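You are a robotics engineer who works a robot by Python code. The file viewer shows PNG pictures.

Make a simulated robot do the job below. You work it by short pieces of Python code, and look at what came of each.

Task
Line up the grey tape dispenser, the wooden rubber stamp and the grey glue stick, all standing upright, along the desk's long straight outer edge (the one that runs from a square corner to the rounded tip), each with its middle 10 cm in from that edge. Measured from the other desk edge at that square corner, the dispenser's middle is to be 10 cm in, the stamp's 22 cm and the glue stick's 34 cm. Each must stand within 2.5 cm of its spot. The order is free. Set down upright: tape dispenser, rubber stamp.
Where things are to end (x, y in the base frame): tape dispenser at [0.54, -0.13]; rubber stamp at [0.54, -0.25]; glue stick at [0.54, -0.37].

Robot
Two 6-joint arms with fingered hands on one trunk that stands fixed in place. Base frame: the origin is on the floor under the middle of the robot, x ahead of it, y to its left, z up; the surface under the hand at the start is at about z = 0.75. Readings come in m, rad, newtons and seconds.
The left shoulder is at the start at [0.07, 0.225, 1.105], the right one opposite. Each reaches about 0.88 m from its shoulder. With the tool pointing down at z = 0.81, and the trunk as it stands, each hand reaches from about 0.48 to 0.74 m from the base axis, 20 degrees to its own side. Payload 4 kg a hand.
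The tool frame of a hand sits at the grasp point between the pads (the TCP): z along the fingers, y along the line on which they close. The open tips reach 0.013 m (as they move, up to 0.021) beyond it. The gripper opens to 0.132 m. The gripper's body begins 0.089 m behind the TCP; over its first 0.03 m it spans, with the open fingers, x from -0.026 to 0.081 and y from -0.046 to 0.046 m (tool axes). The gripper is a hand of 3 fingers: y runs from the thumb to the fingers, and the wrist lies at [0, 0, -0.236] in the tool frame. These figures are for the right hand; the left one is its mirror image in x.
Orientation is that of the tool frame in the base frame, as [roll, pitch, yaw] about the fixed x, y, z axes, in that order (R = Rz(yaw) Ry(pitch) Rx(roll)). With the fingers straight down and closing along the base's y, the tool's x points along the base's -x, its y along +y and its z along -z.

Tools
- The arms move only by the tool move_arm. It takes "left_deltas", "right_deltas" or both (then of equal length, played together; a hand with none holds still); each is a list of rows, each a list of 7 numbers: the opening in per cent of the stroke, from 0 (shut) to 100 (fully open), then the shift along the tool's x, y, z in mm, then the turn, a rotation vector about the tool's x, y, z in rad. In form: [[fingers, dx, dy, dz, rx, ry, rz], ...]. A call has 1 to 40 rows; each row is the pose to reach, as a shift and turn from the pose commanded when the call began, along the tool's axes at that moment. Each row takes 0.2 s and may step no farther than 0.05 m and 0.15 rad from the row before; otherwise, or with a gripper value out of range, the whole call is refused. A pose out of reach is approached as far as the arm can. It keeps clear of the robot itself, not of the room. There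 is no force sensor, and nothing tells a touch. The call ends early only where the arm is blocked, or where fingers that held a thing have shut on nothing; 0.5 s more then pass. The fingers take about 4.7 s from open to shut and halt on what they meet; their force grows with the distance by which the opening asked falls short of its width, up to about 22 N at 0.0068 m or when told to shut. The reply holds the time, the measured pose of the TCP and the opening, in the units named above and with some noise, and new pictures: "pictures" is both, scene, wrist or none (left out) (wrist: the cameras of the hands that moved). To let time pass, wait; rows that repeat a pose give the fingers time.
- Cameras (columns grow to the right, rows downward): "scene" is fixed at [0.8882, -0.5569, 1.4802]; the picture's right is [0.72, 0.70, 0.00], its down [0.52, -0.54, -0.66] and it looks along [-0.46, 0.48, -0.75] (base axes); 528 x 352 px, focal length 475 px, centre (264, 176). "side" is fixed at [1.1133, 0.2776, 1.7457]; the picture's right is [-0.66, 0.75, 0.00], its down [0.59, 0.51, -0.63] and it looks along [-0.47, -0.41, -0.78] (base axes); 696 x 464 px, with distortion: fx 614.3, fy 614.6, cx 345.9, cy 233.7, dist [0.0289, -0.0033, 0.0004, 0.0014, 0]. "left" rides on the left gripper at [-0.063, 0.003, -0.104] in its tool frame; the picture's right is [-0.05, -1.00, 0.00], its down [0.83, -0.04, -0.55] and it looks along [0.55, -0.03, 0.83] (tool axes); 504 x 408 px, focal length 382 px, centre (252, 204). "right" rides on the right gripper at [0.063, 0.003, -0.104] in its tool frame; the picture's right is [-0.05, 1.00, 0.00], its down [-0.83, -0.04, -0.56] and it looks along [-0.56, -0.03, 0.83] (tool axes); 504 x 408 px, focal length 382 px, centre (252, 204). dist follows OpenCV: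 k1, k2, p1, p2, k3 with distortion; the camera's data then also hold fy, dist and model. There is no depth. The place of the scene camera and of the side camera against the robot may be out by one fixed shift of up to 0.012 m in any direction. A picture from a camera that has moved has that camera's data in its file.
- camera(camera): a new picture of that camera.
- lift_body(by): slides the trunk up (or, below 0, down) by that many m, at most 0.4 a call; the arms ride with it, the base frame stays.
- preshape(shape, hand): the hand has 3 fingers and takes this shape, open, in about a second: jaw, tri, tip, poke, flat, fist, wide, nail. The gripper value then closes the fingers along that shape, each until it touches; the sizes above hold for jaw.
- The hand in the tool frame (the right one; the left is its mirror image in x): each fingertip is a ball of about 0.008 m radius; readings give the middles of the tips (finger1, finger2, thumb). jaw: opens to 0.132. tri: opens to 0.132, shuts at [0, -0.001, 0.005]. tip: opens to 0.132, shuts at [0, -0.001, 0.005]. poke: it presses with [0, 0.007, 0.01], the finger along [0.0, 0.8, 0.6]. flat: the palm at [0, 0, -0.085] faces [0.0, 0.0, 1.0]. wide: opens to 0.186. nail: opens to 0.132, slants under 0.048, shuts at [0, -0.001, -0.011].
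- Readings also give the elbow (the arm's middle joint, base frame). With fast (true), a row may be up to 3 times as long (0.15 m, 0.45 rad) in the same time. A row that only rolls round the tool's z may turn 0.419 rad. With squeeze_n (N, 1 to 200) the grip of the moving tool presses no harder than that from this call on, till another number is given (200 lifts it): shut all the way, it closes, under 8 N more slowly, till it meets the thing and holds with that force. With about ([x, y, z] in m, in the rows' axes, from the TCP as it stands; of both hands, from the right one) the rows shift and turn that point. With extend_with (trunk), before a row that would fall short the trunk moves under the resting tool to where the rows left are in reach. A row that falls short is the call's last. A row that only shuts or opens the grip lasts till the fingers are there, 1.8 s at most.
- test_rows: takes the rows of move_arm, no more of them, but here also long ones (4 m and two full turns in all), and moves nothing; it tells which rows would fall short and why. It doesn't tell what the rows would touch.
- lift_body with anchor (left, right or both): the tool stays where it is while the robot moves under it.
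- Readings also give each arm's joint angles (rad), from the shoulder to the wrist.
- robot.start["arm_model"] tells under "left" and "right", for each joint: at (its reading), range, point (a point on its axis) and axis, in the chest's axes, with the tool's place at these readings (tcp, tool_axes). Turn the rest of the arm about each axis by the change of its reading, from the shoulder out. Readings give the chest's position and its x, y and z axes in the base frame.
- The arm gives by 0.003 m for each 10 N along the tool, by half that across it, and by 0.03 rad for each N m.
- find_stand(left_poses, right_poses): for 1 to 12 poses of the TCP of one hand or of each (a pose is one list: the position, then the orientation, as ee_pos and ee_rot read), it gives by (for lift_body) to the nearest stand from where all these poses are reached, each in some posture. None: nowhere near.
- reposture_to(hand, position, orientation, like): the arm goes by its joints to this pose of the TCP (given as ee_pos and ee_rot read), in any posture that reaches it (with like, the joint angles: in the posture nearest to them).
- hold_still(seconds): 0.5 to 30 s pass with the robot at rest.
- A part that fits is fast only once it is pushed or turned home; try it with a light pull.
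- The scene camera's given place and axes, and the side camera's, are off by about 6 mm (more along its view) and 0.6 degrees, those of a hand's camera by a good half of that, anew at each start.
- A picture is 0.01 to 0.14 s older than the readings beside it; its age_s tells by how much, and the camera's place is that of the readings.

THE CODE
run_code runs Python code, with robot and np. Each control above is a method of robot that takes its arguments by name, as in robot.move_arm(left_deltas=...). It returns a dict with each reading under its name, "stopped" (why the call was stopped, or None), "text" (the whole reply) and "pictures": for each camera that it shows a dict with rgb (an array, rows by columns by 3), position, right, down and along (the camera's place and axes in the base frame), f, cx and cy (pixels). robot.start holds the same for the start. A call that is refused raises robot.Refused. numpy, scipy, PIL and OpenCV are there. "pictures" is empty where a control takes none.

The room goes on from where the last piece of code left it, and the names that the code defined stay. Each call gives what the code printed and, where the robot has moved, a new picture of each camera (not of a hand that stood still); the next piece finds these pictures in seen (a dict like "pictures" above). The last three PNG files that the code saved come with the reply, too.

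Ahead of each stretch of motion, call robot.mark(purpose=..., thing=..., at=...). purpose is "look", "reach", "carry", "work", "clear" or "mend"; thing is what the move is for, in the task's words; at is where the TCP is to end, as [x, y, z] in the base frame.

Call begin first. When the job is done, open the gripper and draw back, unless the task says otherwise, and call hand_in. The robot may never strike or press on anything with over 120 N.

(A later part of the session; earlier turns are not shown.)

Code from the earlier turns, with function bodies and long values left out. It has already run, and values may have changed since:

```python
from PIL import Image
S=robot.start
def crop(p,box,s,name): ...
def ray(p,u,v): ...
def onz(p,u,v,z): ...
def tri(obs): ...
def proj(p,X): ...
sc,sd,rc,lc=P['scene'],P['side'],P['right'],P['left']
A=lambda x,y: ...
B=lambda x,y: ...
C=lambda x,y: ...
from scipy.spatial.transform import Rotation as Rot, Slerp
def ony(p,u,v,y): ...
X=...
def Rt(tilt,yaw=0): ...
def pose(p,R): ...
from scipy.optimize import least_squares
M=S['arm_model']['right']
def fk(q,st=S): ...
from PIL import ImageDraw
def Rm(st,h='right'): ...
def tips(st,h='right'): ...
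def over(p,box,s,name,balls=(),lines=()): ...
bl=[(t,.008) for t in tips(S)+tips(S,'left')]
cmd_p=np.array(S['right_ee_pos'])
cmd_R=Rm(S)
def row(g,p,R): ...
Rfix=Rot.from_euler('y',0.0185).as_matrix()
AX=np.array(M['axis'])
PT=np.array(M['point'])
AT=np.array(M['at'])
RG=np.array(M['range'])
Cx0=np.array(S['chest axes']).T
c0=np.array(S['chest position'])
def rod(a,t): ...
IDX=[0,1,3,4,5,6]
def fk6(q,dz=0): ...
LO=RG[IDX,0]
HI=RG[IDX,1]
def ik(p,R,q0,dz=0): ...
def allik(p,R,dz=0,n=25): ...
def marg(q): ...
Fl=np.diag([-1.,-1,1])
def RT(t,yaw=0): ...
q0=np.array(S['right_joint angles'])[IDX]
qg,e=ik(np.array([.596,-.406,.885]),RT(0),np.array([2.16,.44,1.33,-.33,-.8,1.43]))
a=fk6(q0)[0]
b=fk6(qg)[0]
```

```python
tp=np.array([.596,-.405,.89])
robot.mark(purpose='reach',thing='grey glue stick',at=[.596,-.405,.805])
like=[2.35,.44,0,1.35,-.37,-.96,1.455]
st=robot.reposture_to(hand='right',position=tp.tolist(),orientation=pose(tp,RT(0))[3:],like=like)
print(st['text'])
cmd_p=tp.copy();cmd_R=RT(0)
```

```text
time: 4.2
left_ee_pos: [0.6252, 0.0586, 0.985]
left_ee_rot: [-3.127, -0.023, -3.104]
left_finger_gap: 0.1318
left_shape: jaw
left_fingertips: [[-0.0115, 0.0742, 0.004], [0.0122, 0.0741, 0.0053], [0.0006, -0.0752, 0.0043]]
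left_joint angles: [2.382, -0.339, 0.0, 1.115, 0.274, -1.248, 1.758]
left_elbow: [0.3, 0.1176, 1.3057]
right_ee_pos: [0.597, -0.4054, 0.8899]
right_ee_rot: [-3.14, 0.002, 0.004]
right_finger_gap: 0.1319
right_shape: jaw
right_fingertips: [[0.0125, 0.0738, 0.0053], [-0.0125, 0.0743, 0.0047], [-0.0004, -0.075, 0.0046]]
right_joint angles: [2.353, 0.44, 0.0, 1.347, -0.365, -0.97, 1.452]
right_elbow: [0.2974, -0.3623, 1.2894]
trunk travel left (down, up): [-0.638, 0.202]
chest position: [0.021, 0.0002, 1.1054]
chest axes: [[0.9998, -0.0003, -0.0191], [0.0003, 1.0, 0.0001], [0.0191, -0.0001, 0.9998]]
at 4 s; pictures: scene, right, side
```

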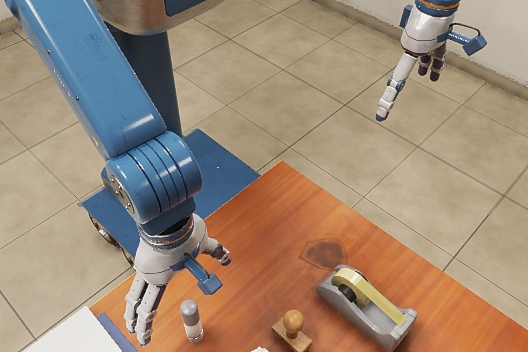

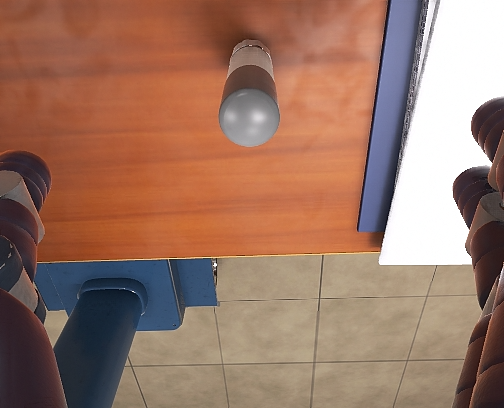

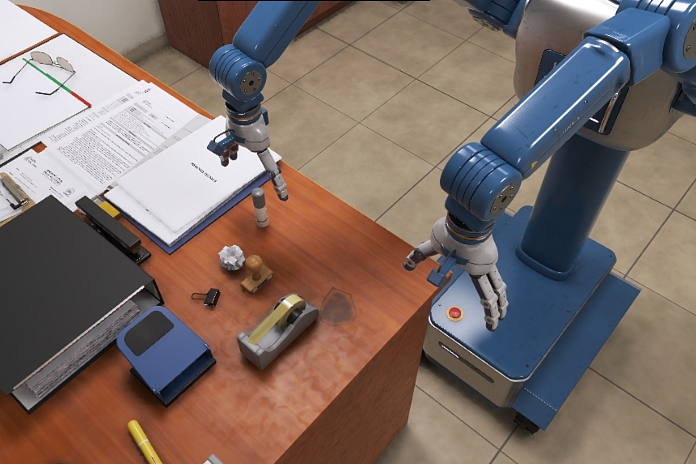

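```python
r1=seen['right']
print(tri([(r1,249.5,118),C(213,484)]), tri([(r1,251,56),C(173,152)]))
print('folder corner',tri([(r1,358,231),(rc,185,82)]),'paper corner',tri([(r1,379.5,264),(rc,152,57)]))
for z in [.74,.745,.75]: print(z,onz(r1,300,254,z),onz(r1,100,260,z),onz(rc,300,31,z))
def circ(c,r,n=24): return [np.array(c)+r*np.array([np.cos(a),np.sin(a),0]) for a in np.linspace(0,2*np.pi,n+1)]
g=[.596,-.404]
L=[circ(g+[.747],.0125),circ(g+[.842],.0125)]
over(r1,(190,20,310,160),6,'a.png',lines=L)
over(rc,(250,200,350,340),6,'b.png',lines=L)
over(r1,(0,0,504,408),2,'c.png',[(t,.008) for t in tips(st)])
```

```text
(array([ 0.6009, -0.4045,  0.8373]), [0.0018, 0.0018]) (array([ 0.6038, -0.4043,  0.7379]), [0.0026, 0.0026])
folder corner (array([ 0.4632, -0.4854,  0.743 ]), [0.0033, 0.0033]) paper corner (array([ 0.4412, -0.5015,  0.7594]), [0.0033, 0.0033])
0.74 [ 0.43737792 -0.44182359  0.74      ] [ 0.43839499 -0.26540183  0.74      ] [ 0.4328055  -0.39989843  0.74      ]
0.745 [ 0.44179778 -0.44119714  0.745     ] [ 0.44279477 -0.26825922  0.745     ] [ 0.4318763  -0.40039971  0.745     ]
0.75 [ 0.44621765 -0.44057069  0.75      ] [ 0.44719456 -0.2711166   0.75      ] [ 0.43094709 -0.40090099  0.75      ]
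at 4 s; pictures: a.png, b.png, c.png
```

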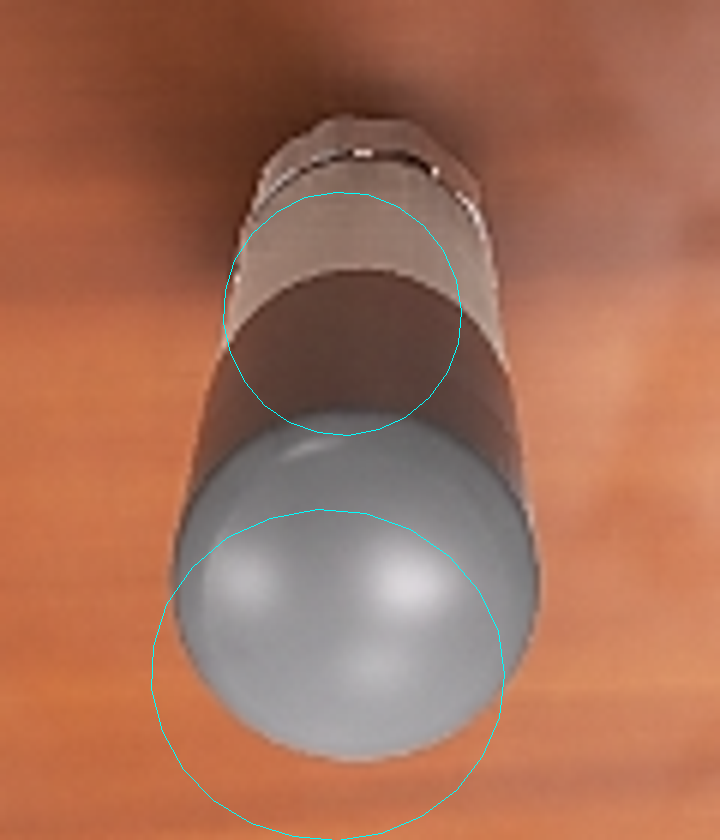

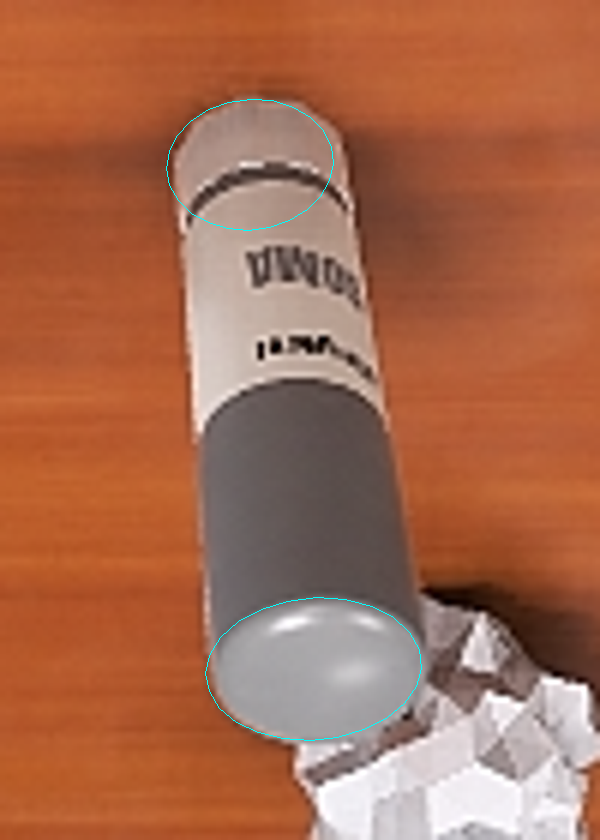

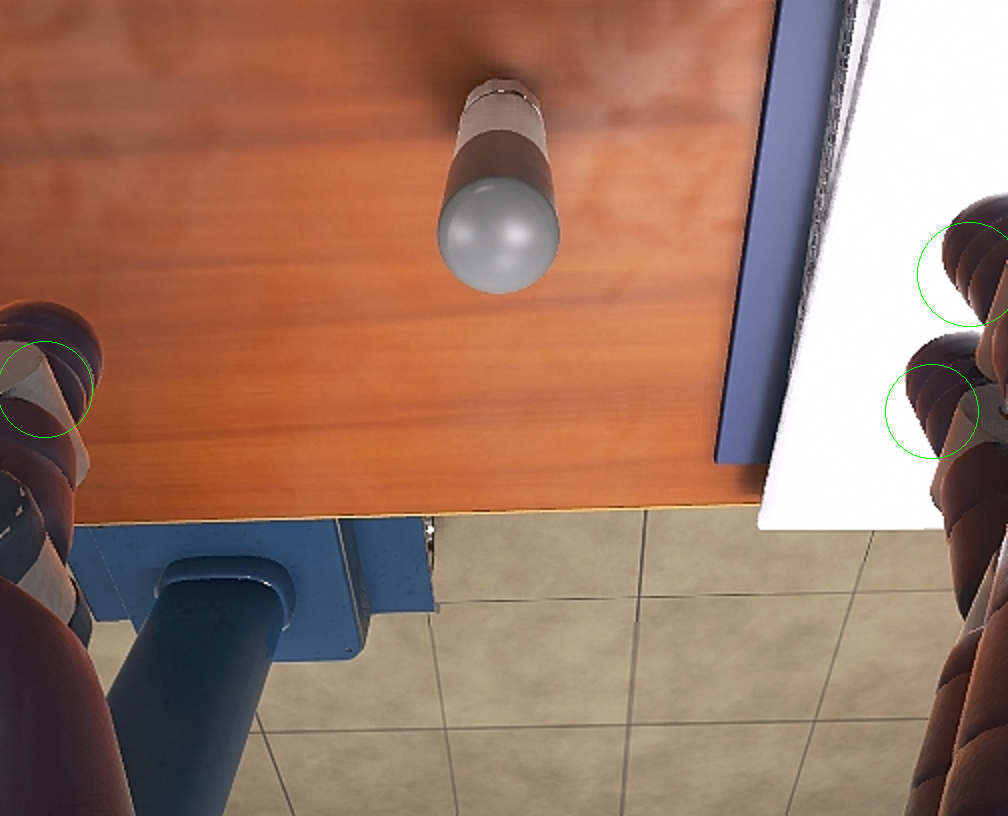

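```python
def corr(p,d):
    Bm=np.array([p['right'],p['down'],p['along']]).T
    B2=Bm@Rot.from_rotvec(d[3:]).as_matrix()
    q=dict(p);q['position']=np.array(p['position'])+Bm@d[:3];q['right'],q['down'],q['along']=B2.T
    return q
sc['id']=0;sd['id']=1;rc['id']=2;r1['id']=2;lc['id']=3
pts={
'corner':[(sc,281.3,160.7),(lc,316,216),(sd,452,291.5)],
'gtop':[A(116,348),B(340,110),C(213,484),(r1,249.5,118)],
'gbot':[A(141,462),B(362,266),C(173,149),(r1,250.5,59)],
'knob':[A(533,402),B(320,466),C(628,686)],
's1':[A(447,430),C(520,440)],'s2':[B(415,512),C(646,438)],'s3':[A(610,483),B(308,598)],'s4':[B(253,566),C(498,596)],
't1':[A(957,425),B(290,850)],'t2':[A(988,391),B(326,873)],
'd1':[A(1015,365),B(345,910)],'d2':[A(945,460),B(252,828)],
'd3':[A(715,185),B(635,700)],'d4':[A(640,262),B(525,615)],
'fold':[(r1,358,231),(rc,185,82),(sd,280,169.5),(sc,104,313)],
'paper':[(r1,379.5,264),(rc,152,57),(sd,281.5,157.5),(sc,87,306)],
'ball':[B(208,438),C(300,545)],
}
tr=tips(S);tl=tips(S,'left');t1=tips(st)
known=[(t1[2],(r1,26,175),2),(t1[1],(r1,476.5,190.5),2),(t1[0],(r1,497,123.5),2),
(tr[2],(sc,53,262.5),1.5),(tr[1],(sc,147,205),1.2),(tl[2],(sc,382,115.3),1.2),(tl[0],(sc,435.3,77),1),(tl[1],(sc,422.7,71.5),1),
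(tr[2],(sd,272.7,105),1),(tr[1],(sd,322,141),1),(tr[0],(sd,330.3,135),1),(tl[2],(sd,409.3,265),1.2),(tl[0],(sd,491,325.5),1.5)]
def BA():
    global D,X
    names=list(pts); X0=np.array([tri(pts[n])[0] for n in names])
    sig=np.array([[.004,.004,.007,.007,.007,.007]]*2+[[.0025,.0025,.004,.005,.005,.005]]*2)
    def f(x):
        D=x[:24].reshape(4,6);X=dict(zip(names,x[24:].reshape(-1,3)));r=[(D/sig).ravel()];cc={}
        def cam(p):
            if id(p) not in cc: cc[id(p)]=corr(p,D[p['id']])
            return cc[id(p)]
        for n in names:
            for p,u,v in pts[n]: r.append((proj(cam(p),X[n])-[u,v])/(0.8 if p['id']<2 else 1.8))
        for Y,(p,u,v),s in known: r.append((proj(cam(p),Y)-[u,v])/s)
        r.append((X['gtop'][:2]-X['gbot'][:2])/.0005); r.append([(X['gbot'][2]-X['corner'][2])/.002])
        return np.concatenate(r)
    r=least_squares(f,np.r_[np.zeros(24),X0.ravel()],loss='soft_l1',x_scale=.003)
    D=r.x[:24].reshape(4,6);X=dict(zip(names,r.x[24:].reshape(-1,3)))
    print('rms',np.sqrt(np.mean(r.fun**2)));print(D.round(4))
    for n in names: print(n,X[n].round(4))
BA()
```

```text
rms 1.9069308935240894
[[ 0.0004 -0.001   0.0062 -0.0006  0.0051 -0.004 ]
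 [-0.0007 -0.0018  0.0053 -0.0001  0.0003 -0.0046]
 [-0.0024  0.0053  0.0021 -0.0008  0.0023 -0.0103]
 [-0.0006  0.0009  0.0002 -0.0015 -0.0011  0.0003]]
corner [ 0.4409 -0.0294  0.7474]
gtop [ 0.5981 -0.404   0.8456]
gbot [ 0.5983 -0.4041  0.7488]
knob [ 0.709  -0.3027  0.8127]
s1 [ 0.6799 -0.3177  0.7657]
s2 [ 0.68   -0.2882  0.7651]
s3 [ 0.7381 -0.2891  0.767 ]
s4 [ 0.7393 -0.3158  0.7666]
t1 [ 0.8248 -0.1964  0.8031]
t2 [ 0.8252 -0.1789  0.807 ]
d1 [ 0.8283 -0.1635  0.8069]
d2 [ 0.8289 -0.2117  0.805 ]
d3 [ 0.6891 -0.1619  0.7727]
d4 [ 0.6914 -0.2152  0.7792]
fold [ 0.4659 -0.484   0.7544]
paper [ 0.4451 -0.4987  0.7698]
ball [ 0.7113 -0.3711  0.7713]
at 4 s; pictures: none, as the robot has not moved
```

```python
from scipy.interpolate import PchipInterpolator
from math import comb
grip=100.
def bez(ctrl,n,Ra,Rb,ga,gb,rspan=(0,1),gspan=(0,1)):
    ctrl=np.array(ctrl,float);k=len(ctrl)-1;u=np.linspace(0,1,400)
    c=sum(comb(k,i)*((1-u)**(k-i)*u**i)[:,None]*ctrl[i] for i in range(k+1))
    L=np.r_[0,np.cumsum(np.linalg.norm(np.diff(c,axis=0),axis=1))]+u*1e-9;L/=L[-1]
    out=[];rv=Rot.from_matrix(Ra.T@Rb).as_rotvec()
    for i in range(1,n+1):
        t=i/n;s=t*t*(3-2*t)
        p=np.array([np.interp(s,L,c[:,j]) for j in range(3)])
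        a=np.clip((t-rspan[0])/(rspan[1]-rspan[0]),0,1);a=a*a*(3-2*a)
        b=np.clip((t-gspan[0])/(gspan[1]-gspan[0]),0,1)
        out.append((ga+(gb-ga)*b,p,Ra@Rot.from_rotvec(rv*a).as_matrix()))
    return out
def test(path): print(robot.test_rows(right_deltas=[row(*x) for x in path])['text'])
def go(path,**kw):
    global cmd_p,cmd_R,grip,st
    st=robot.move_arm(right_deltas=[row(*x) for x in path],**kw)
    grip,cmd_p,cmd_R=path[-1][0],np.array(path[-1][1]),path[-1][2]
    print('stopped',st['stopped'],'cmd',cmd_p.round(4),Rot.from_matrix(cmd_R).as_euler('xyz').round(3))
    print('\n'.join(l for l in st['text'].split('\n') if not l.startswith('left') and not l.startswith('chest ax')))
    return st
def cam(k,p=None): 
    p=seen[k] if p is None else p
    return corr(p,D[{'scene':0,'side':1,'right':2,'left':3}[k]])
G=np.array([.5975,-.4025,.805])
robot.mark(purpose='reach',thing='grey glue stick',at=G.tolist())
go(bez([cmd_p,G+[0,0,.04],G],15,cmd_R,RT(0),100,33));
```

```text
stopped None cmd [ 0.5975 -0.4025  0.805 ] [3.142 0.    0.   ]
time: 7.6
right_ee_pos: [0.5973, -0.4022, 0.8058]
right_ee_rot: [-3.14, 0.002, 0.004]
right_finger_gap: 0.0414
right_shape: jaw
right_fingertips: [[0.0127, 0.0273, 0.0033], [-0.0122, 0.0278, 0.004], [0.0, -0.0265, 0.0031]]
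right_joint angles: [2.173, 0.428, 0.0, 1.328, -0.319, -0.812, 1.428]
right_elbow: [0.3291, -0.3599, 1.2466]
right joints allow a turn about the tool's z of: [1.571, -4.363]
trunk travel left (down, up): [-0.638, 0.202]
chest position: [0.021, 0.0003, 1.1054]
at 8 s; pictures: scene, right, side
```

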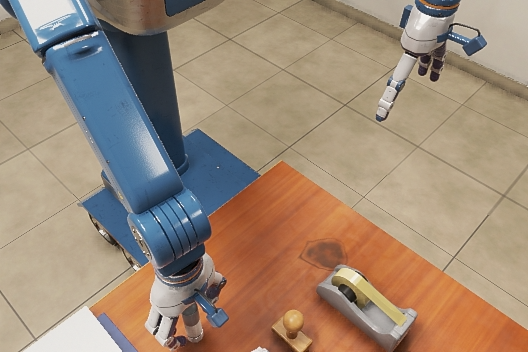

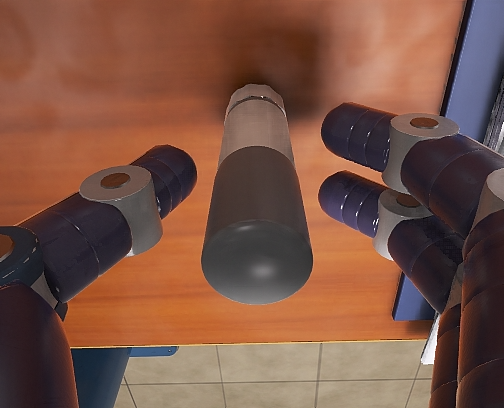

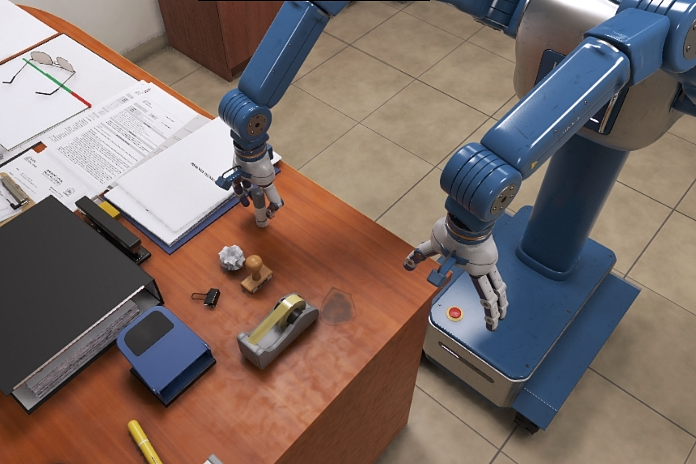

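```python
r2=seen['right'];r2['id']=2;t2=tips(st)
over(cam('right'),(100,50,420,330),3,'a.png',[(t,.008) for t in t2],[circ([.598,-.404,z],.0125) for z in (.749,.802,.8445)])
pts['gtop'].append((r2,257.5,262));pts['gbot'].append((r2,256.5,112));pts['fold'].append((r2,392,319));pts['paper'].append((r2,421,365))
known+=[(t2[2],(r2,169,173),2),(t2[0],(r2,349,130),2),(t2[1],(r2,344,196),2)]
BA()
```

```text
rms 1.8634031093821055
[[ 0.0002 -0.0007  0.0072  0.0002  0.0055 -0.0037]
 [-0.0007 -0.0011  0.0064  0.0007  0.0006 -0.0052]
 [-0.0023  0.006   0.0025  0.0005  0.0028 -0.0134]
 [-0.0006  0.001   0.0002 -0.0016 -0.0011  0.0003]]
corner [ 0.4412 -0.0292  0.7482]
gtop [ 0.5978 -0.4034  0.8455]
gbot [ 0.5978 -0.4035  0.7498]
knob [ 0.7085 -0.3023  0.8127]
s1 [ 0.6794 -0.3173  0.7657]
s2 [ 0.6795 -0.2879  0.7651]
s3 [ 0.7376 -0.2887  0.7671]
s4 [ 0.7388 -0.3154  0.7666]
t1 [ 0.8242 -0.1962  0.803 ]
t2 [ 0.8247 -0.1787  0.807 ]
d1 [ 0.8277 -0.1633  0.8069]
d2 [ 0.8283 -0.2114  0.805 ]
d3 [ 0.6887 -0.1617  0.773 ]
d4 [ 0.691  -0.2149  0.7794]
fold [ 0.4661 -0.4832  0.7548]
paper [ 0.4454 -0.4979  0.7713]
ball [ 0.7108 -0.3706  0.7714]
at 8 s; pictures: a.png
```

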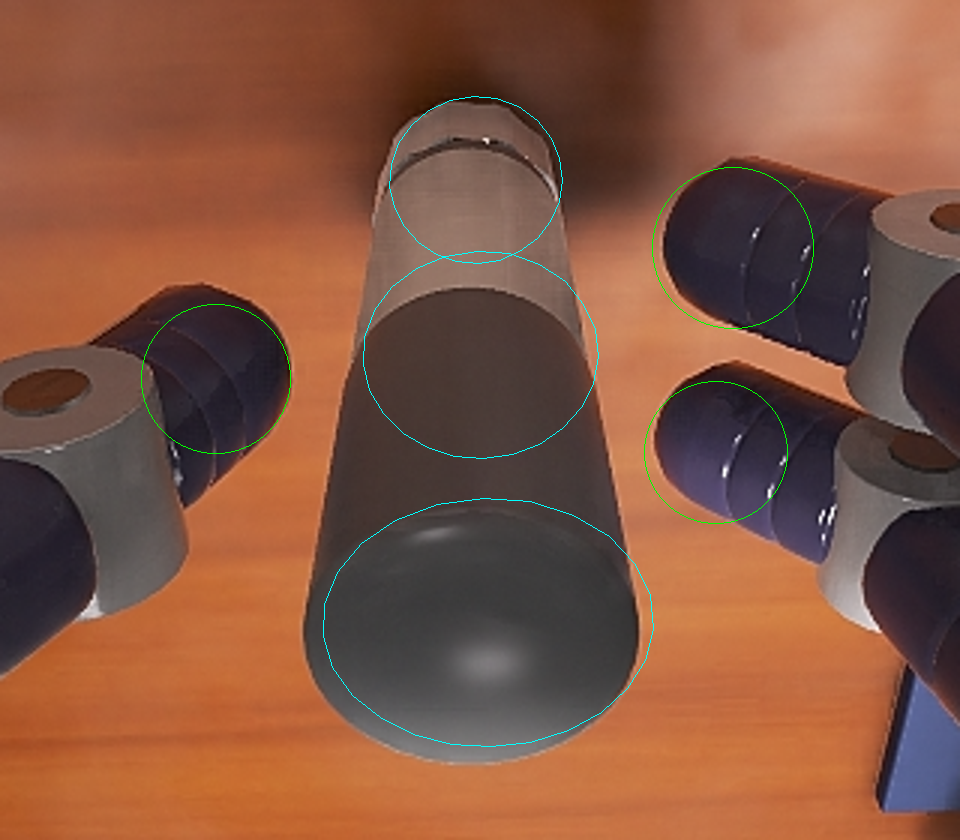

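```python
go([(0,cmd_p,cmd_R)],squeeze_n=8);
```

```text
stopped None cmd [ 0.5975 -0.4025  0.805 ] [3.142 0.    0.   ]
time: 9.3
right_ee_pos: [0.597, -0.4037, 0.805]
right_ee_rot: [-3.14, 0.002, 0.004]
right_finger_gap: 0.0161
right_shape: jaw
right_fingertips: [[0.0122, 0.0175, 0.0047], [-0.0124, 0.0175, 0.0046], [-0.0001, -0.0156, 0.004]]
right_joint angles: [2.171, 0.428, 0.0, 1.326, -0.318, -0.812, 1.428]
right_elbow: [0.3291, -0.3598, 1.2469]
right joints allow a turn about the tool's z of: [1.571, -4.363]
trunk travel left (down, up): [-0.638, 0.202]
chest position: [0.0211, 0.0002, 1.1054]
at 9 s; pictures: scene, right, side
```

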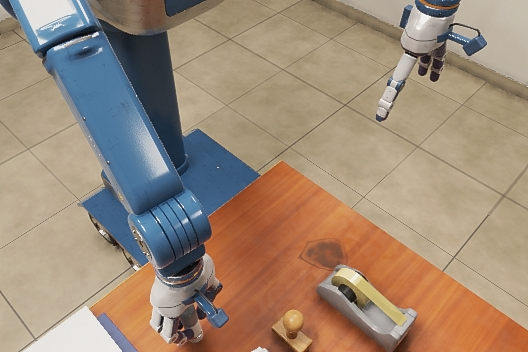

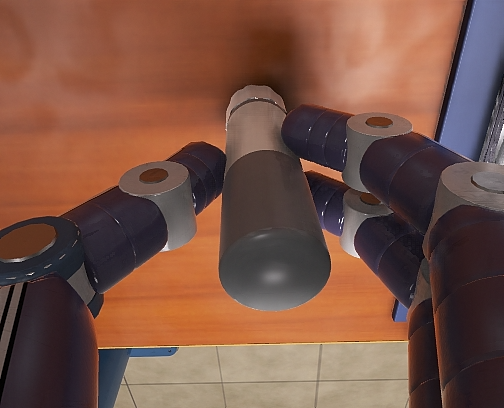

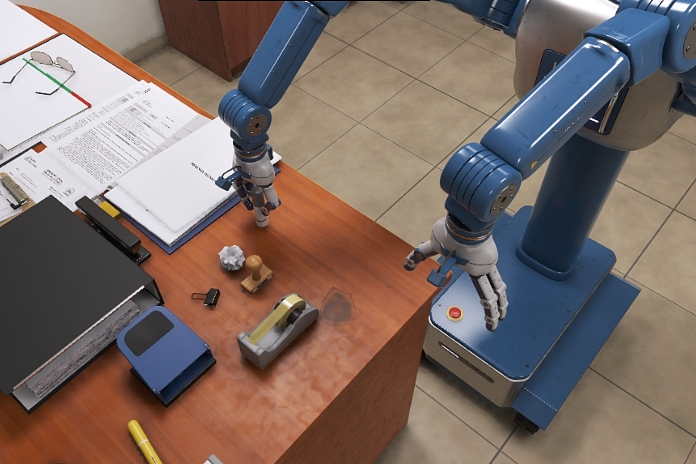

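```python
GP=np.array([.54,-.3685,.805])
robot.mark(purpose='carry',thing='grey glue stick',at=GP.tolist())
go(bez([cmd_p,cmd_p+[0,0,.04],GP+[0,0,.04],GP+[0,0,.008]],10,cmd_R,cmd_R,0,0));
```

```text
stopped None cmd [ 0.54   -0.3685  0.813 ] [3.142 0.    0.   ]
time: 11.8
right_ee_pos: [0.5402, -0.3684, 0.8142]
right_ee_rot: [-3.14, 0.002, 0.002]
right_finger_gap: 0.017
right_shape: jaw
right_fingertips: [[0.0125, 0.0149, 0.0046], [-0.0119, 0.0183, 0.006], [-0.0001, -0.0156, 0.004]]
right_joint angles: [2.347, 0.459, 0.0, 1.663, -0.506, -0.679, 1.632]
right_elbow: [0.2983, -0.3687, 1.2867]
right joints allow a turn about the tool's z of: [1.396, -4.538]
trunk travel left (down, up): [-0.638, 0.202]
chest position: [0.021, 0.0002, 1.1054]
at 12 s; pictures: scene, right, side
```

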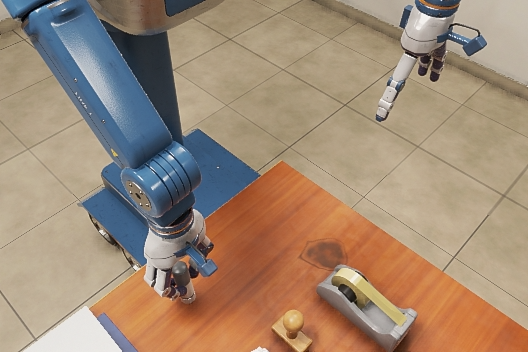

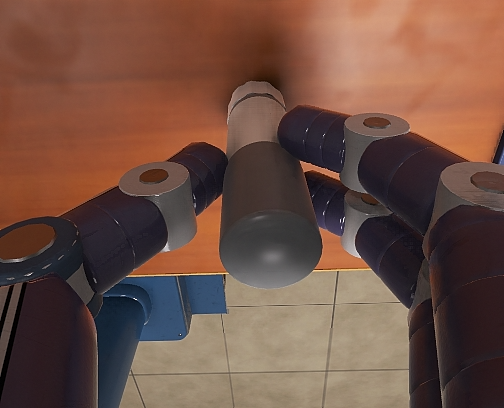

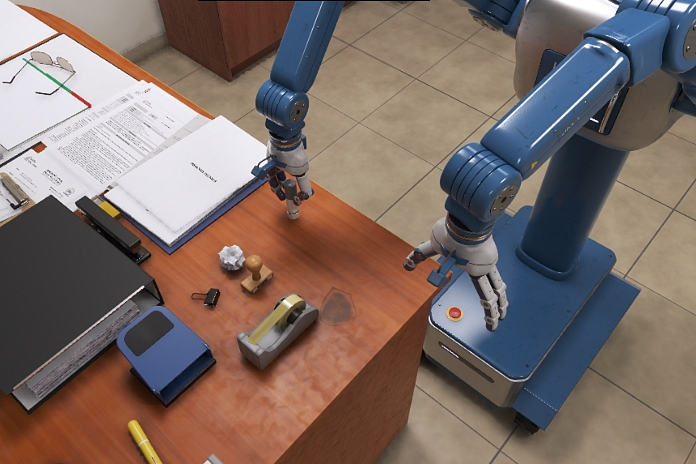

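```python
r3=seen['right'];c3=cam('right');c2=cam('right',r2)
def atw(c,u,v,w,dia):
    o,d=ray(c,u,v); return o+d*(dia*c['f']/w)/(d@c['along'])
print(atw(c2,257.5,262,111.5,.0252),atw(c3,270.5,249,103,.0252))
over(c3,(180,60,360,310),4,'a.png',[],[circ([.54,-.37,z],.0125) for z in (.75,.758,.8455)])
over(cam('scene'),(150,245,220,320),10,'b.png',[],[circ([.54,-.37,z],.0125) for z in (.75,.8455)])
over(cam('side'),(260,165,325,235),10,'c.png',[],[circ([.54,-.37,z],.0125) for z in (.75,.8455)])
```

```text
[ 0.59732269 -0.40302782  0.84484956] [ 0.5376682  -0.37250559  0.84556339]
at 12 s; pictures: a.png, b.png, c.png
```

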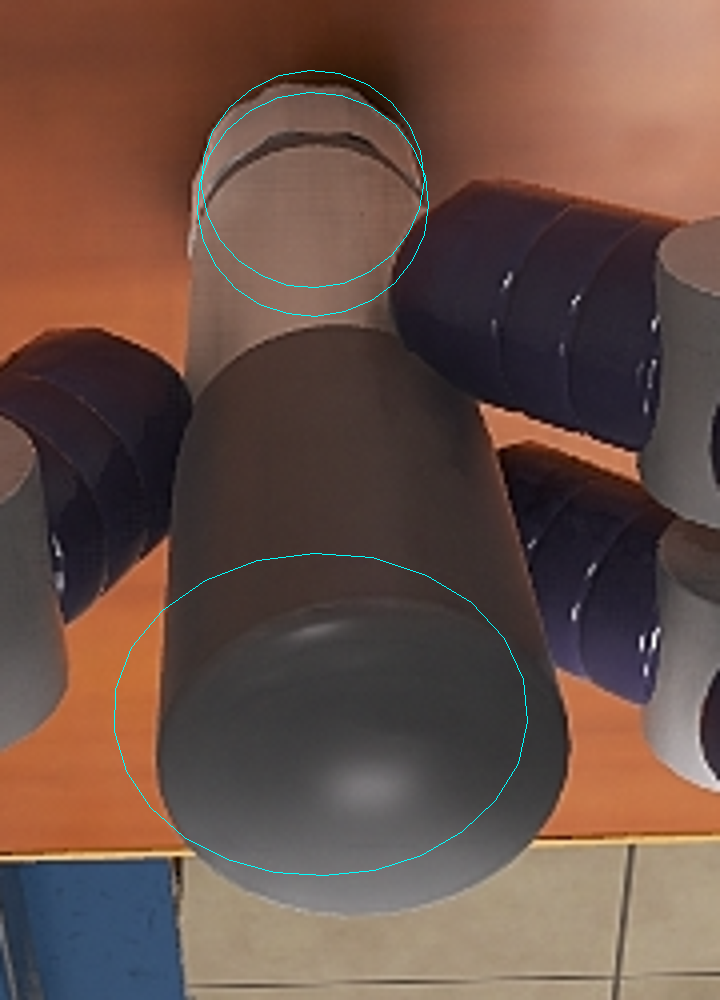

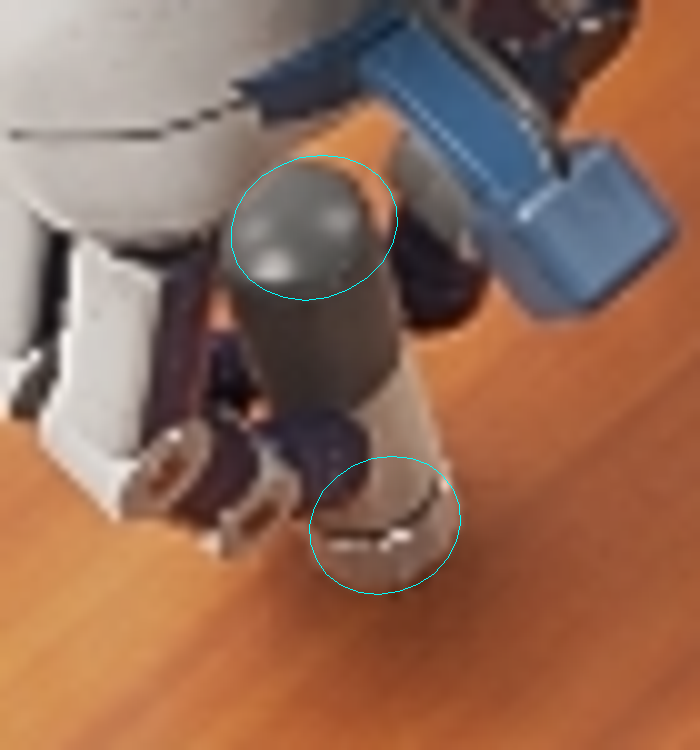

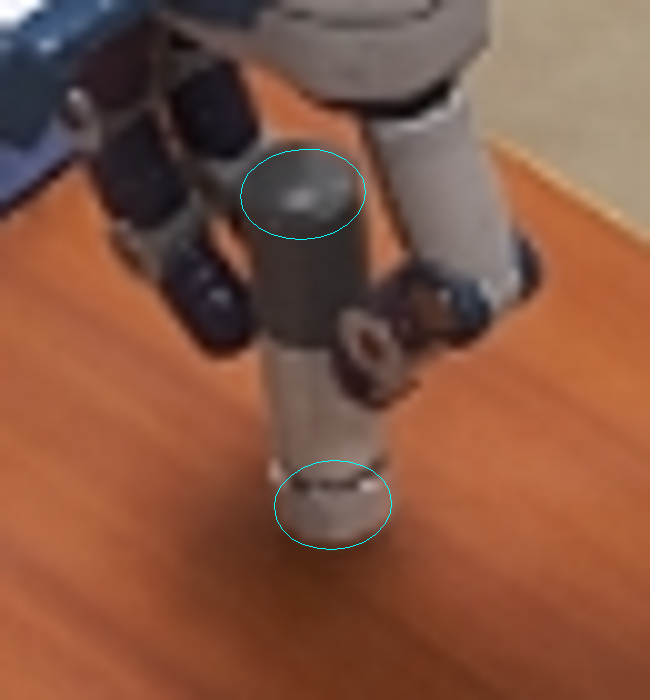

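```python
GP=np.array([.5405,-.368,.8115])
robot.mark(purpose='carry',thing='grey glue stick',at=GP.tolist())
go([(0,GP,cmd_R)]);
robot.mark(purpose='clear',thing='grey glue stick',at=GP.tolist())
go([(g,GP,cmd_R) for g in (16,20,25,30)]);
K=np.array([.7075,-.301,.801]);RK=RT(10)
Kpre=K-RK[:,2]*.055
up=bez([cmd_p,cmd_p+[0,0,.065]],6,cmd_R,cmd_R,30,38)
test(up+bez([up[-1][1],up[-1][1]+[.02,.01,.03],Kpre+[-.02,0,.04],Kpre],10,cmd_R,RK,38,40)+[(40,K,RK),(40,K+[0,0,.03],RK),(40,[.54,-.25,.83],RK),(40,[.54,-.25,.80],RK)])
```

```text
stopped None cmd [ 0.5405 -0.368   0.8115] [3.142 0.    0.   ]
time: 12.4
right_ee_pos: [0.5406, -0.3684, 0.8115]
right_ee_rot: [-3.14, 0.002, 0.002]
right_finger_gap: 0.0164
right_shape: jaw
right_fingertips: [[0.0126, 0.0149, 0.0048], [-0.0117, 0.0185, 0.0057], [-0.0001, -0.0156, 0.004]]
right_joint angles: [2.344, 0.457, 0.0, 1.66, -0.503, -0.677, 1.63]
right_elbow: [0.298, -0.3668, 1.2873]
right joints allow a turn about the tool's z of: [1.396, -4.538]
trunk travel left (down, up): [-0.638, 0.202]
chest position: [0.0211, 0.0002, 1.1054]
stopped None cmd [ 0.5405 -0.368   0.8115] [3.142 0.    0.   ]
time: 14.4
right_ee_pos: [0.5403, -0.3673, 0.8109]
right_ee_rot: [-3.14, 0.002, 0.002]
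right_finger_gap: 0.0386
right_shape: jaw
right_fingertips: [[0.0124, 0.028, 0.0053], [-0.0122, 0.0278, 0.0053], [0.0007, -0.0291, 0.0041]]
right_joint angles: [2.346, 0.459, 0.0, 1.665, -0.506, -0.674, 1.634]
right_elbow: [0.298, -0.3668, 1.2873]
right joints allow a turn about the tool's z of: [1.396, -4.538]
trunk travel left (down, up): [-0.638, 0.202]
chest position: [0.021, 0.0002, 1.1054]
every row is in reach
right fingertips at the last pose, as now bent (base frame): [[0.553, -0.278, 0.797], [0.529, -0.278, 0.793], [0.541, -0.221, 0.796]]
at 14 s; pictures: scene, right, side
```

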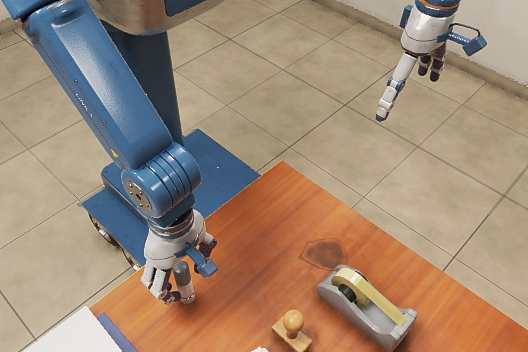

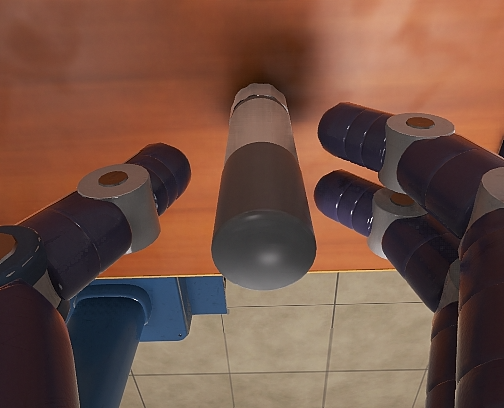

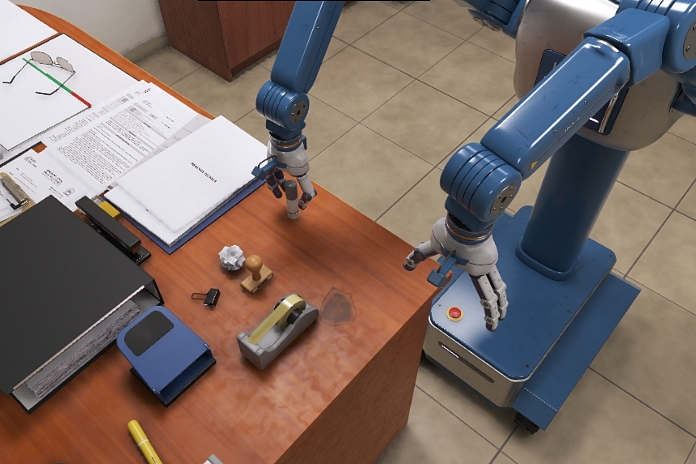

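```python
path=bez([cmd_p,cmd_p+[0,0,.06],cmd_p+[0,0,.09],cmd_p+[.05,0,.09],Kpre+[-.02,0,.05],Kpre],15,cmd_R,RK,30,40,rspan=(.3,1),gspan=(0,.3))
def clear_of(path,c,top,r):
    out=[]
    for g,p,R in path:
        h=g*.00066+.008;m=9
        for t in ([.012,h,.005],[-.012,h,.005],[0,-h,.004]):
            w=p+R@t; m=min(m,np.hypot(max(np.linalg.norm(w[:2]-c)-r,0),max(w[2]-top,0))-.008)
        out.append(round(float(m),3))
    return out
cl=clear_of(path,np.array([.54,-.37]),.847,.0127);print(cl)
assert min(cl)>.004
robot.mark(purpose='reach',thing='wooden rubber stamp',at=K.tolist())
go(path);
```

```text
[0.009, 0.01, 0.011, 0.012, 0.02, 0.032, 0.042, 0.056, 0.071, 0.088, 0.103, 0.116, 0.125, 0.129, 0.13]
stopped None cmd [ 0.6979 -0.301   0.8552] [ 3.142 -0.175  0.   ]
time: 17.7
right_ee_pos: [0.697, -0.3018, 0.8556]
right_ee_rot: [-3.138, -0.164, 0.001]
right_finger_gap: 0.0522
right_shape: jaw
right_fingertips: [[0.0125, 0.0337, 0.0046], [-0.0121, 0.0331, 0.0042], [0.0007, -0.037, 0.0039]]
right_joint angles: [2.129, 0.159, 0.0, 1.131, -0.075, -0.813, 1.473]
right_elbow: [0.3527, -0.2746, 1.249]
right joints allow a turn about the tool's z of: [1.396, -4.363]
trunk travel left (down, up): [-0.638, 0.202]
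chest position: [0.0211, 0.0002, 1.1054]
at 18 s; pictures: scene, right, side
```

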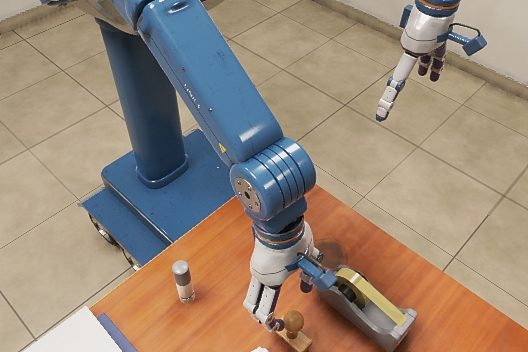

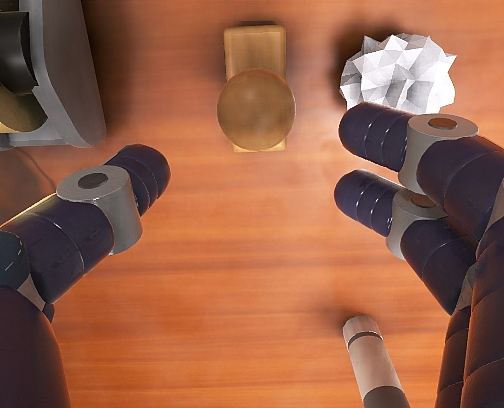

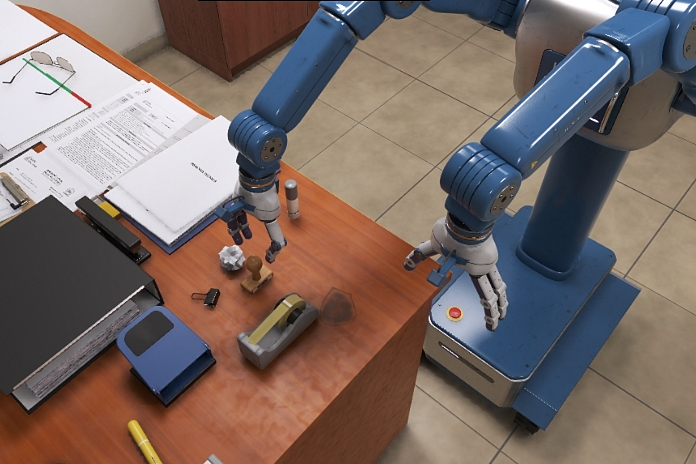

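```python
r4=seen['right'];r4['id']=2
pts['knob'].append((r4,256.5,110));pts['ball'].append((r4,398,80))
pts['s3'].append((r4,224,29));pts['s4'].append((r4,287,27));pts['s1'].append((r4,286,150));pts['s2'].append((r4,233,152))
BA()
c4=cam('right');k=X['knob']
print('knob dia',79.5*((k-c4['position'])@c4['along'])/c4['f'])
print('glue',tri([(cam('scene'),180.3,267),(cam('side'),290.3,183.5)]))
over(cam('right',rc),(355,275,445,390),8,'a.png',[(k,.0168)],[circ([k[0],k[1],z],r) for z,r in ((.767,.008),(.78,.007),(.79,.009),(.797,.012))])
over(cam('side',sd),(230,245,285,305),14,'b.png',[(k,.0168)],[circ([k[0],k[1],z],r) for z,r in ((.767,.008),(.78,.007),(.79,.009),(.797,.012))])
```

```text
rms 1.8152670638925996
[[ 0.0001 -0.0007  0.0073  0.0003  0.0056 -0.0036]
 [-0.0004 -0.0017  0.0068  0.0003  0.0002 -0.0039]
 [-0.0021  0.0059  0.0026  0.0005  0.0016 -0.0122]
 [-0.0005  0.001   0.0001 -0.0016 -0.0009  0.0003]]
corner [ 0.4416 -0.0294  0.7487]
gtop [ 0.5978 -0.4034  0.8455]
gbot [ 0.5979 -0.4035  0.7501]
knob [ 0.7083 -0.3027  0.8129]
s1 [ 0.6785 -0.3176  0.7665]
s2 [ 0.6781 -0.2888  0.7659]
s3 [ 0.7382 -0.2884  0.7684]
s4 [ 0.7382 -0.3174  0.7665]
t1 [ 0.8242 -0.1965  0.8037]
t2 [ 0.8247 -0.179   0.8077]
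d1 [ 0.8277 -0.1636  0.8075]
d2 [ 0.8283 -0.2118  0.8057]
d3 [ 0.6888 -0.1619  0.7736]
d4 [ 0.6912 -0.2152  0.78  ]
fold [ 0.466  -0.4831  0.7547]
paper [ 0.4453 -0.4978  0.7713]
ball [ 0.7121 -0.3716  0.7713]
knob dia 0.03168771427051768
glue (array([ 0.5389, -0.3709,  0.8472]), [0.0001, 0.0001])
at 18 s; pictures: a.png, b.png
```

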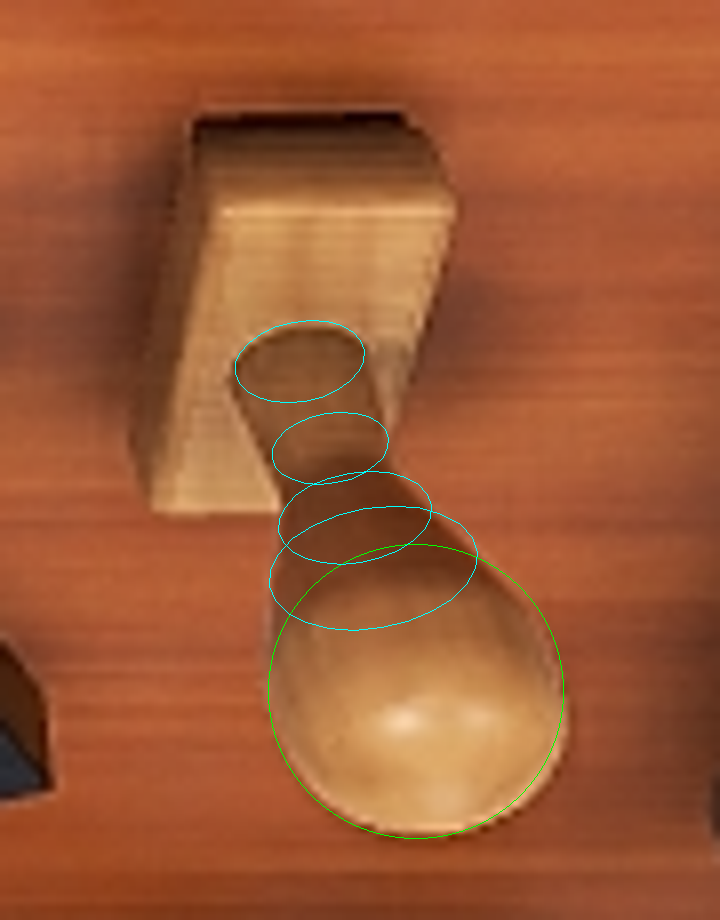

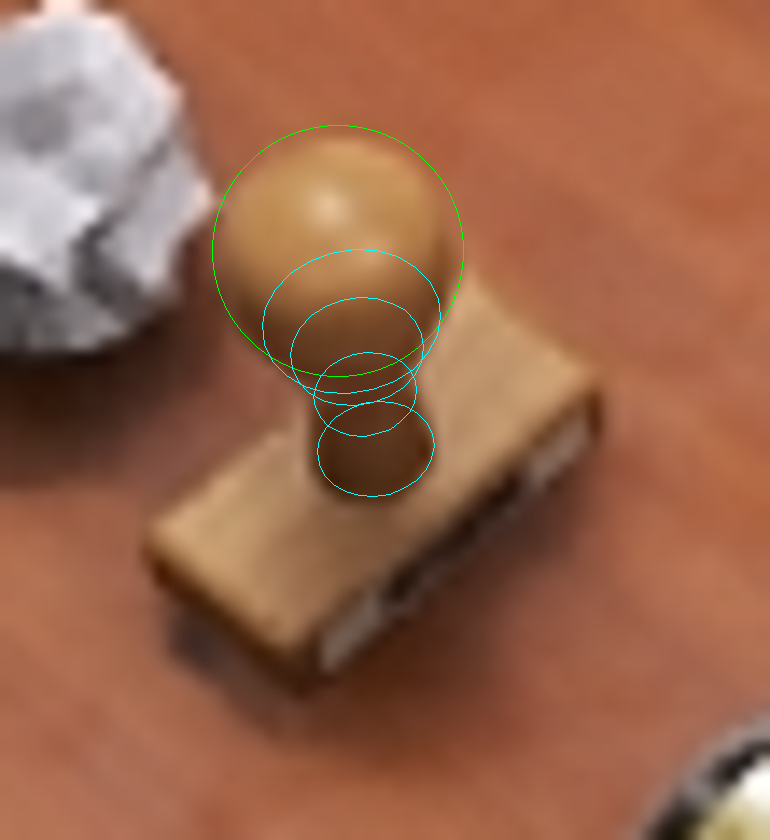

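```python
K=np.array([.708,-.3012,.8005])
robot.mark(purpose='reach',thing='wooden rubber stamp',at=K.tolist())
go(bez([cmd_p,K],7,cmd_R,RK,40,33,gspan=(.4,1)));
assert st['stopped'] is None
go([(0,K,RK)],squeeze_n=10);
```

```text
stopped None cmd [ 0.708  -0.3012  0.8005] [ 3.142 -0.175  0.   ]
time: 19.5
right_ee_pos: [0.708, -0.3008, 0.8019]
right_ee_rot: [-3.138, -0.164, 0.001]
right_finger_gap: 0.044
right_shape: jaw
right_fingertips: [[0.0113, 0.0298, 0.0057], [-0.0118, 0.0296, 0.0051], [0.0005, -0.0306, 0.0036]]
right_joint angles: [1.986, 0.152, 0.0, 1.031, -0.045, -0.77, 1.456]
right_elbow: [0.3744, -0.2721, 1.2073]
right joints allow a turn about the tool's z of: [1.571, -4.363]
trunk travel left (down, up): [-0.638, 0.202]
chest position: [0.021, 0.0003, 1.1054]
stopped None cmd [ 0.708  -0.3012  0.8005] [ 3.142 -0.175  0.   ]
time: 21.6
right_ee_pos: [0.708, -0.301, 0.8016]
right_ee_rot: [-3.138, -0.164, 0.001]
right_finger_gap: 0.0135
right_shape: jaw
right_fingertips: [[0.0127, 0.0147, 0.0062], [-0.0125, 0.0131, 0.0054], [-0.0002, -0.0165, 0.0046]]
right_joint angles: [1.986, 0.152, 0.0, 1.031, -0.045, -0.77, 1.456]
right_elbow: [0.3744, -0.2721, 1.2073]
right joints allow a turn about the tool's z of: [1.571, -4.363]
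trunk travel left (down, up): [-0.638, 0.202]
chest position: [0.0211, 0.0002, 1.1054]
at 22 s; pictures: scene, right, side
```

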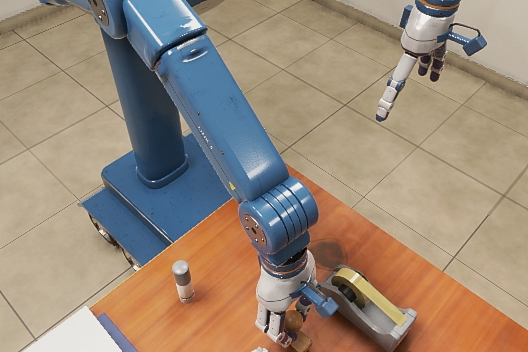

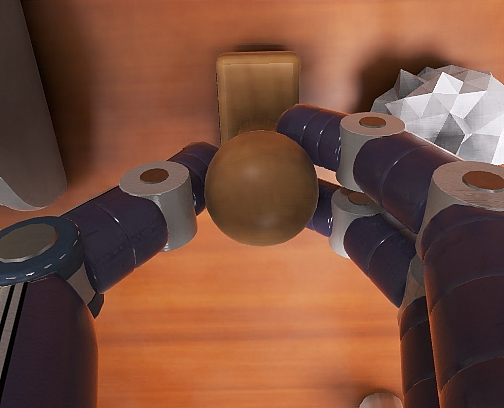

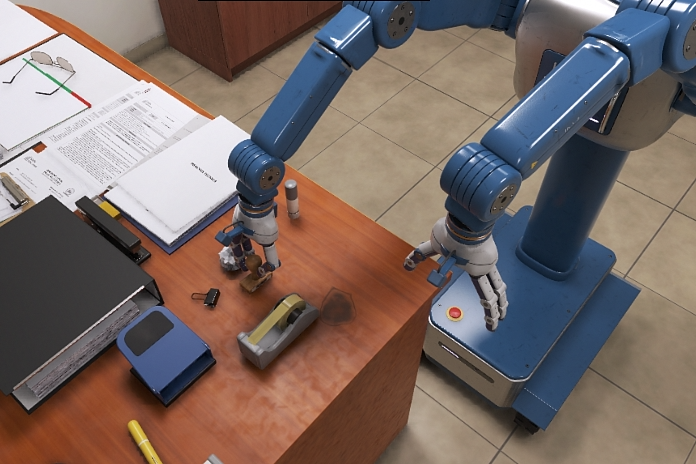

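```python
r5=seen['right'];r5['id']=2
KP=np.array([.5397,-.2487,.8005])
robot.mark(purpose='carry',thing='wooden rubber stamp',at=KP.tolist())
go(bez([cmd_p,cmd_p+[0,0,.05],KP+[0,0,.05],KP+[0,0,.01]],14,cmd_R,cmd_R,0,0));
```

```text
stopped None cmd [ 0.5397 -0.2487  0.8105] [ 3.142 -0.175  0.   ]
time: 24.9
right_ee_pos: [0.5389, -0.2475, 0.8098]
right_ee_rot: [3.14, -0.172, 0.002]
right_finger_gap: 0.014
right_shape: jaw
right_fingertips: [[0.0127, 0.0147, 0.0062], [-0.0125, 0.0131, 0.0054], [-0.0002, -0.0165, 0.0046]]
right_joint angles: [2.402, 0.094, 0.0, 1.932, -0.208, -0.283, 1.693]
right_elbow: [0.3088, -0.2564, 1.3214]
right joints allow a turn about the tool's z of: [1.222, -4.538]
trunk travel left (down, up): [-0.638, 0.202]
chest position: [0.021, 0.0002, 1.1054]
at 25 s; pictures: scene, right, side
```

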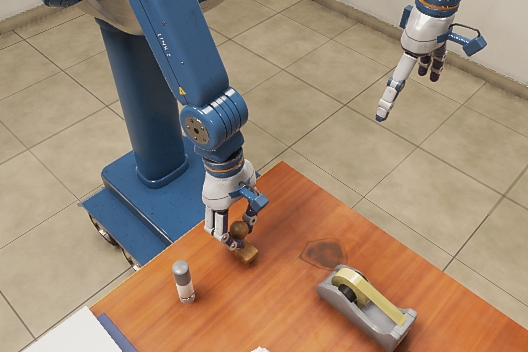

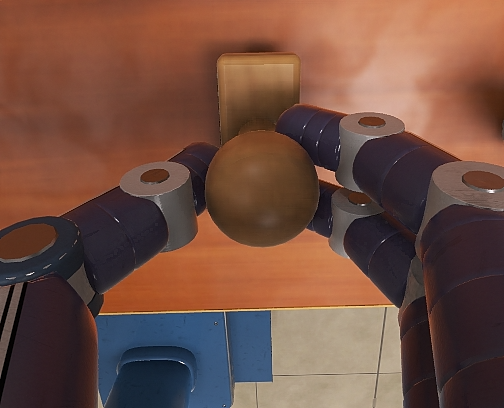

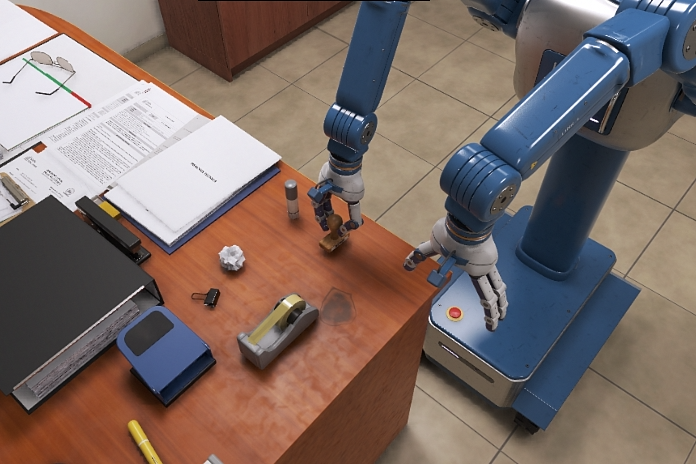

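```python
KP=np.array([.5402,-.2492,.8008])
robot.mark(purpose='carry',thing='wooden rubber stamp',at=KP.tolist())
go(bez([cmd_p,KP],3,cmd_R,RT(9.6),0,0));
robot.mark(purpose='clear',thing='wooden rubber stamp',at=KP.tolist())
go([(g,KP,cmd_R) for g in (16,38)]);
```

```text
stopped None cmd [ 0.5402 -0.2492  0.8008] [ 3.142 -0.168  0.   ]
time: 26.1
right_ee_pos: [0.5402, -0.248, 0.8014]
right_ee_rot: [-3.14, -0.171, 0.003]
right_finger_gap: 0.014
right_shape: jaw
right_fingertips: [[0.0127, 0.0147, 0.0062], [-0.0125, 0.0131, 0.0054], [-0.0002, -0.0165, 0.0046]]
right_joint angles: [2.375, 0.096, 0.0, 1.922, -0.206, -0.267, 1.688]
right_elbow: [0.3124, -0.2543, 1.3154]
right joints allow a turn about the tool's z of: [1.396, -4.538]
trunk travel left (down, up): [-0.638, 0.202]
chest position: [0.021, 0.0001, 1.1054]
stopped None cmd [ 0.5402 -0.2492  0.8008] [ 3.142 -0.168  0.   ]
time: 28.4
right_ee_pos: [0.5409, -0.2494, 0.8025]
right_ee_rot: [-3.14, -0.171, 0.003]
right_finger_gap: 0.0501
right_shape: jaw
right_fingertips: [[0.0121, 0.0331, 0.0049], [-0.012, 0.0328, 0.0042], [0.0, -0.0335, 0.0038]]
right_joint angles: [2.375, 0.103, 0.0, 1.922, -0.22, -0.267, 1.696]
right_elbow: [0.3138, -0.2577, 1.3157]
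right joints allow a turn about the tool's z of: [1.222, -4.538]
trunk travel left (down, up): [-0.638, 0.202]
chest position: [0.021, 0.0002, 1.1054]
at 28 s; pictures: scene, right, side
```

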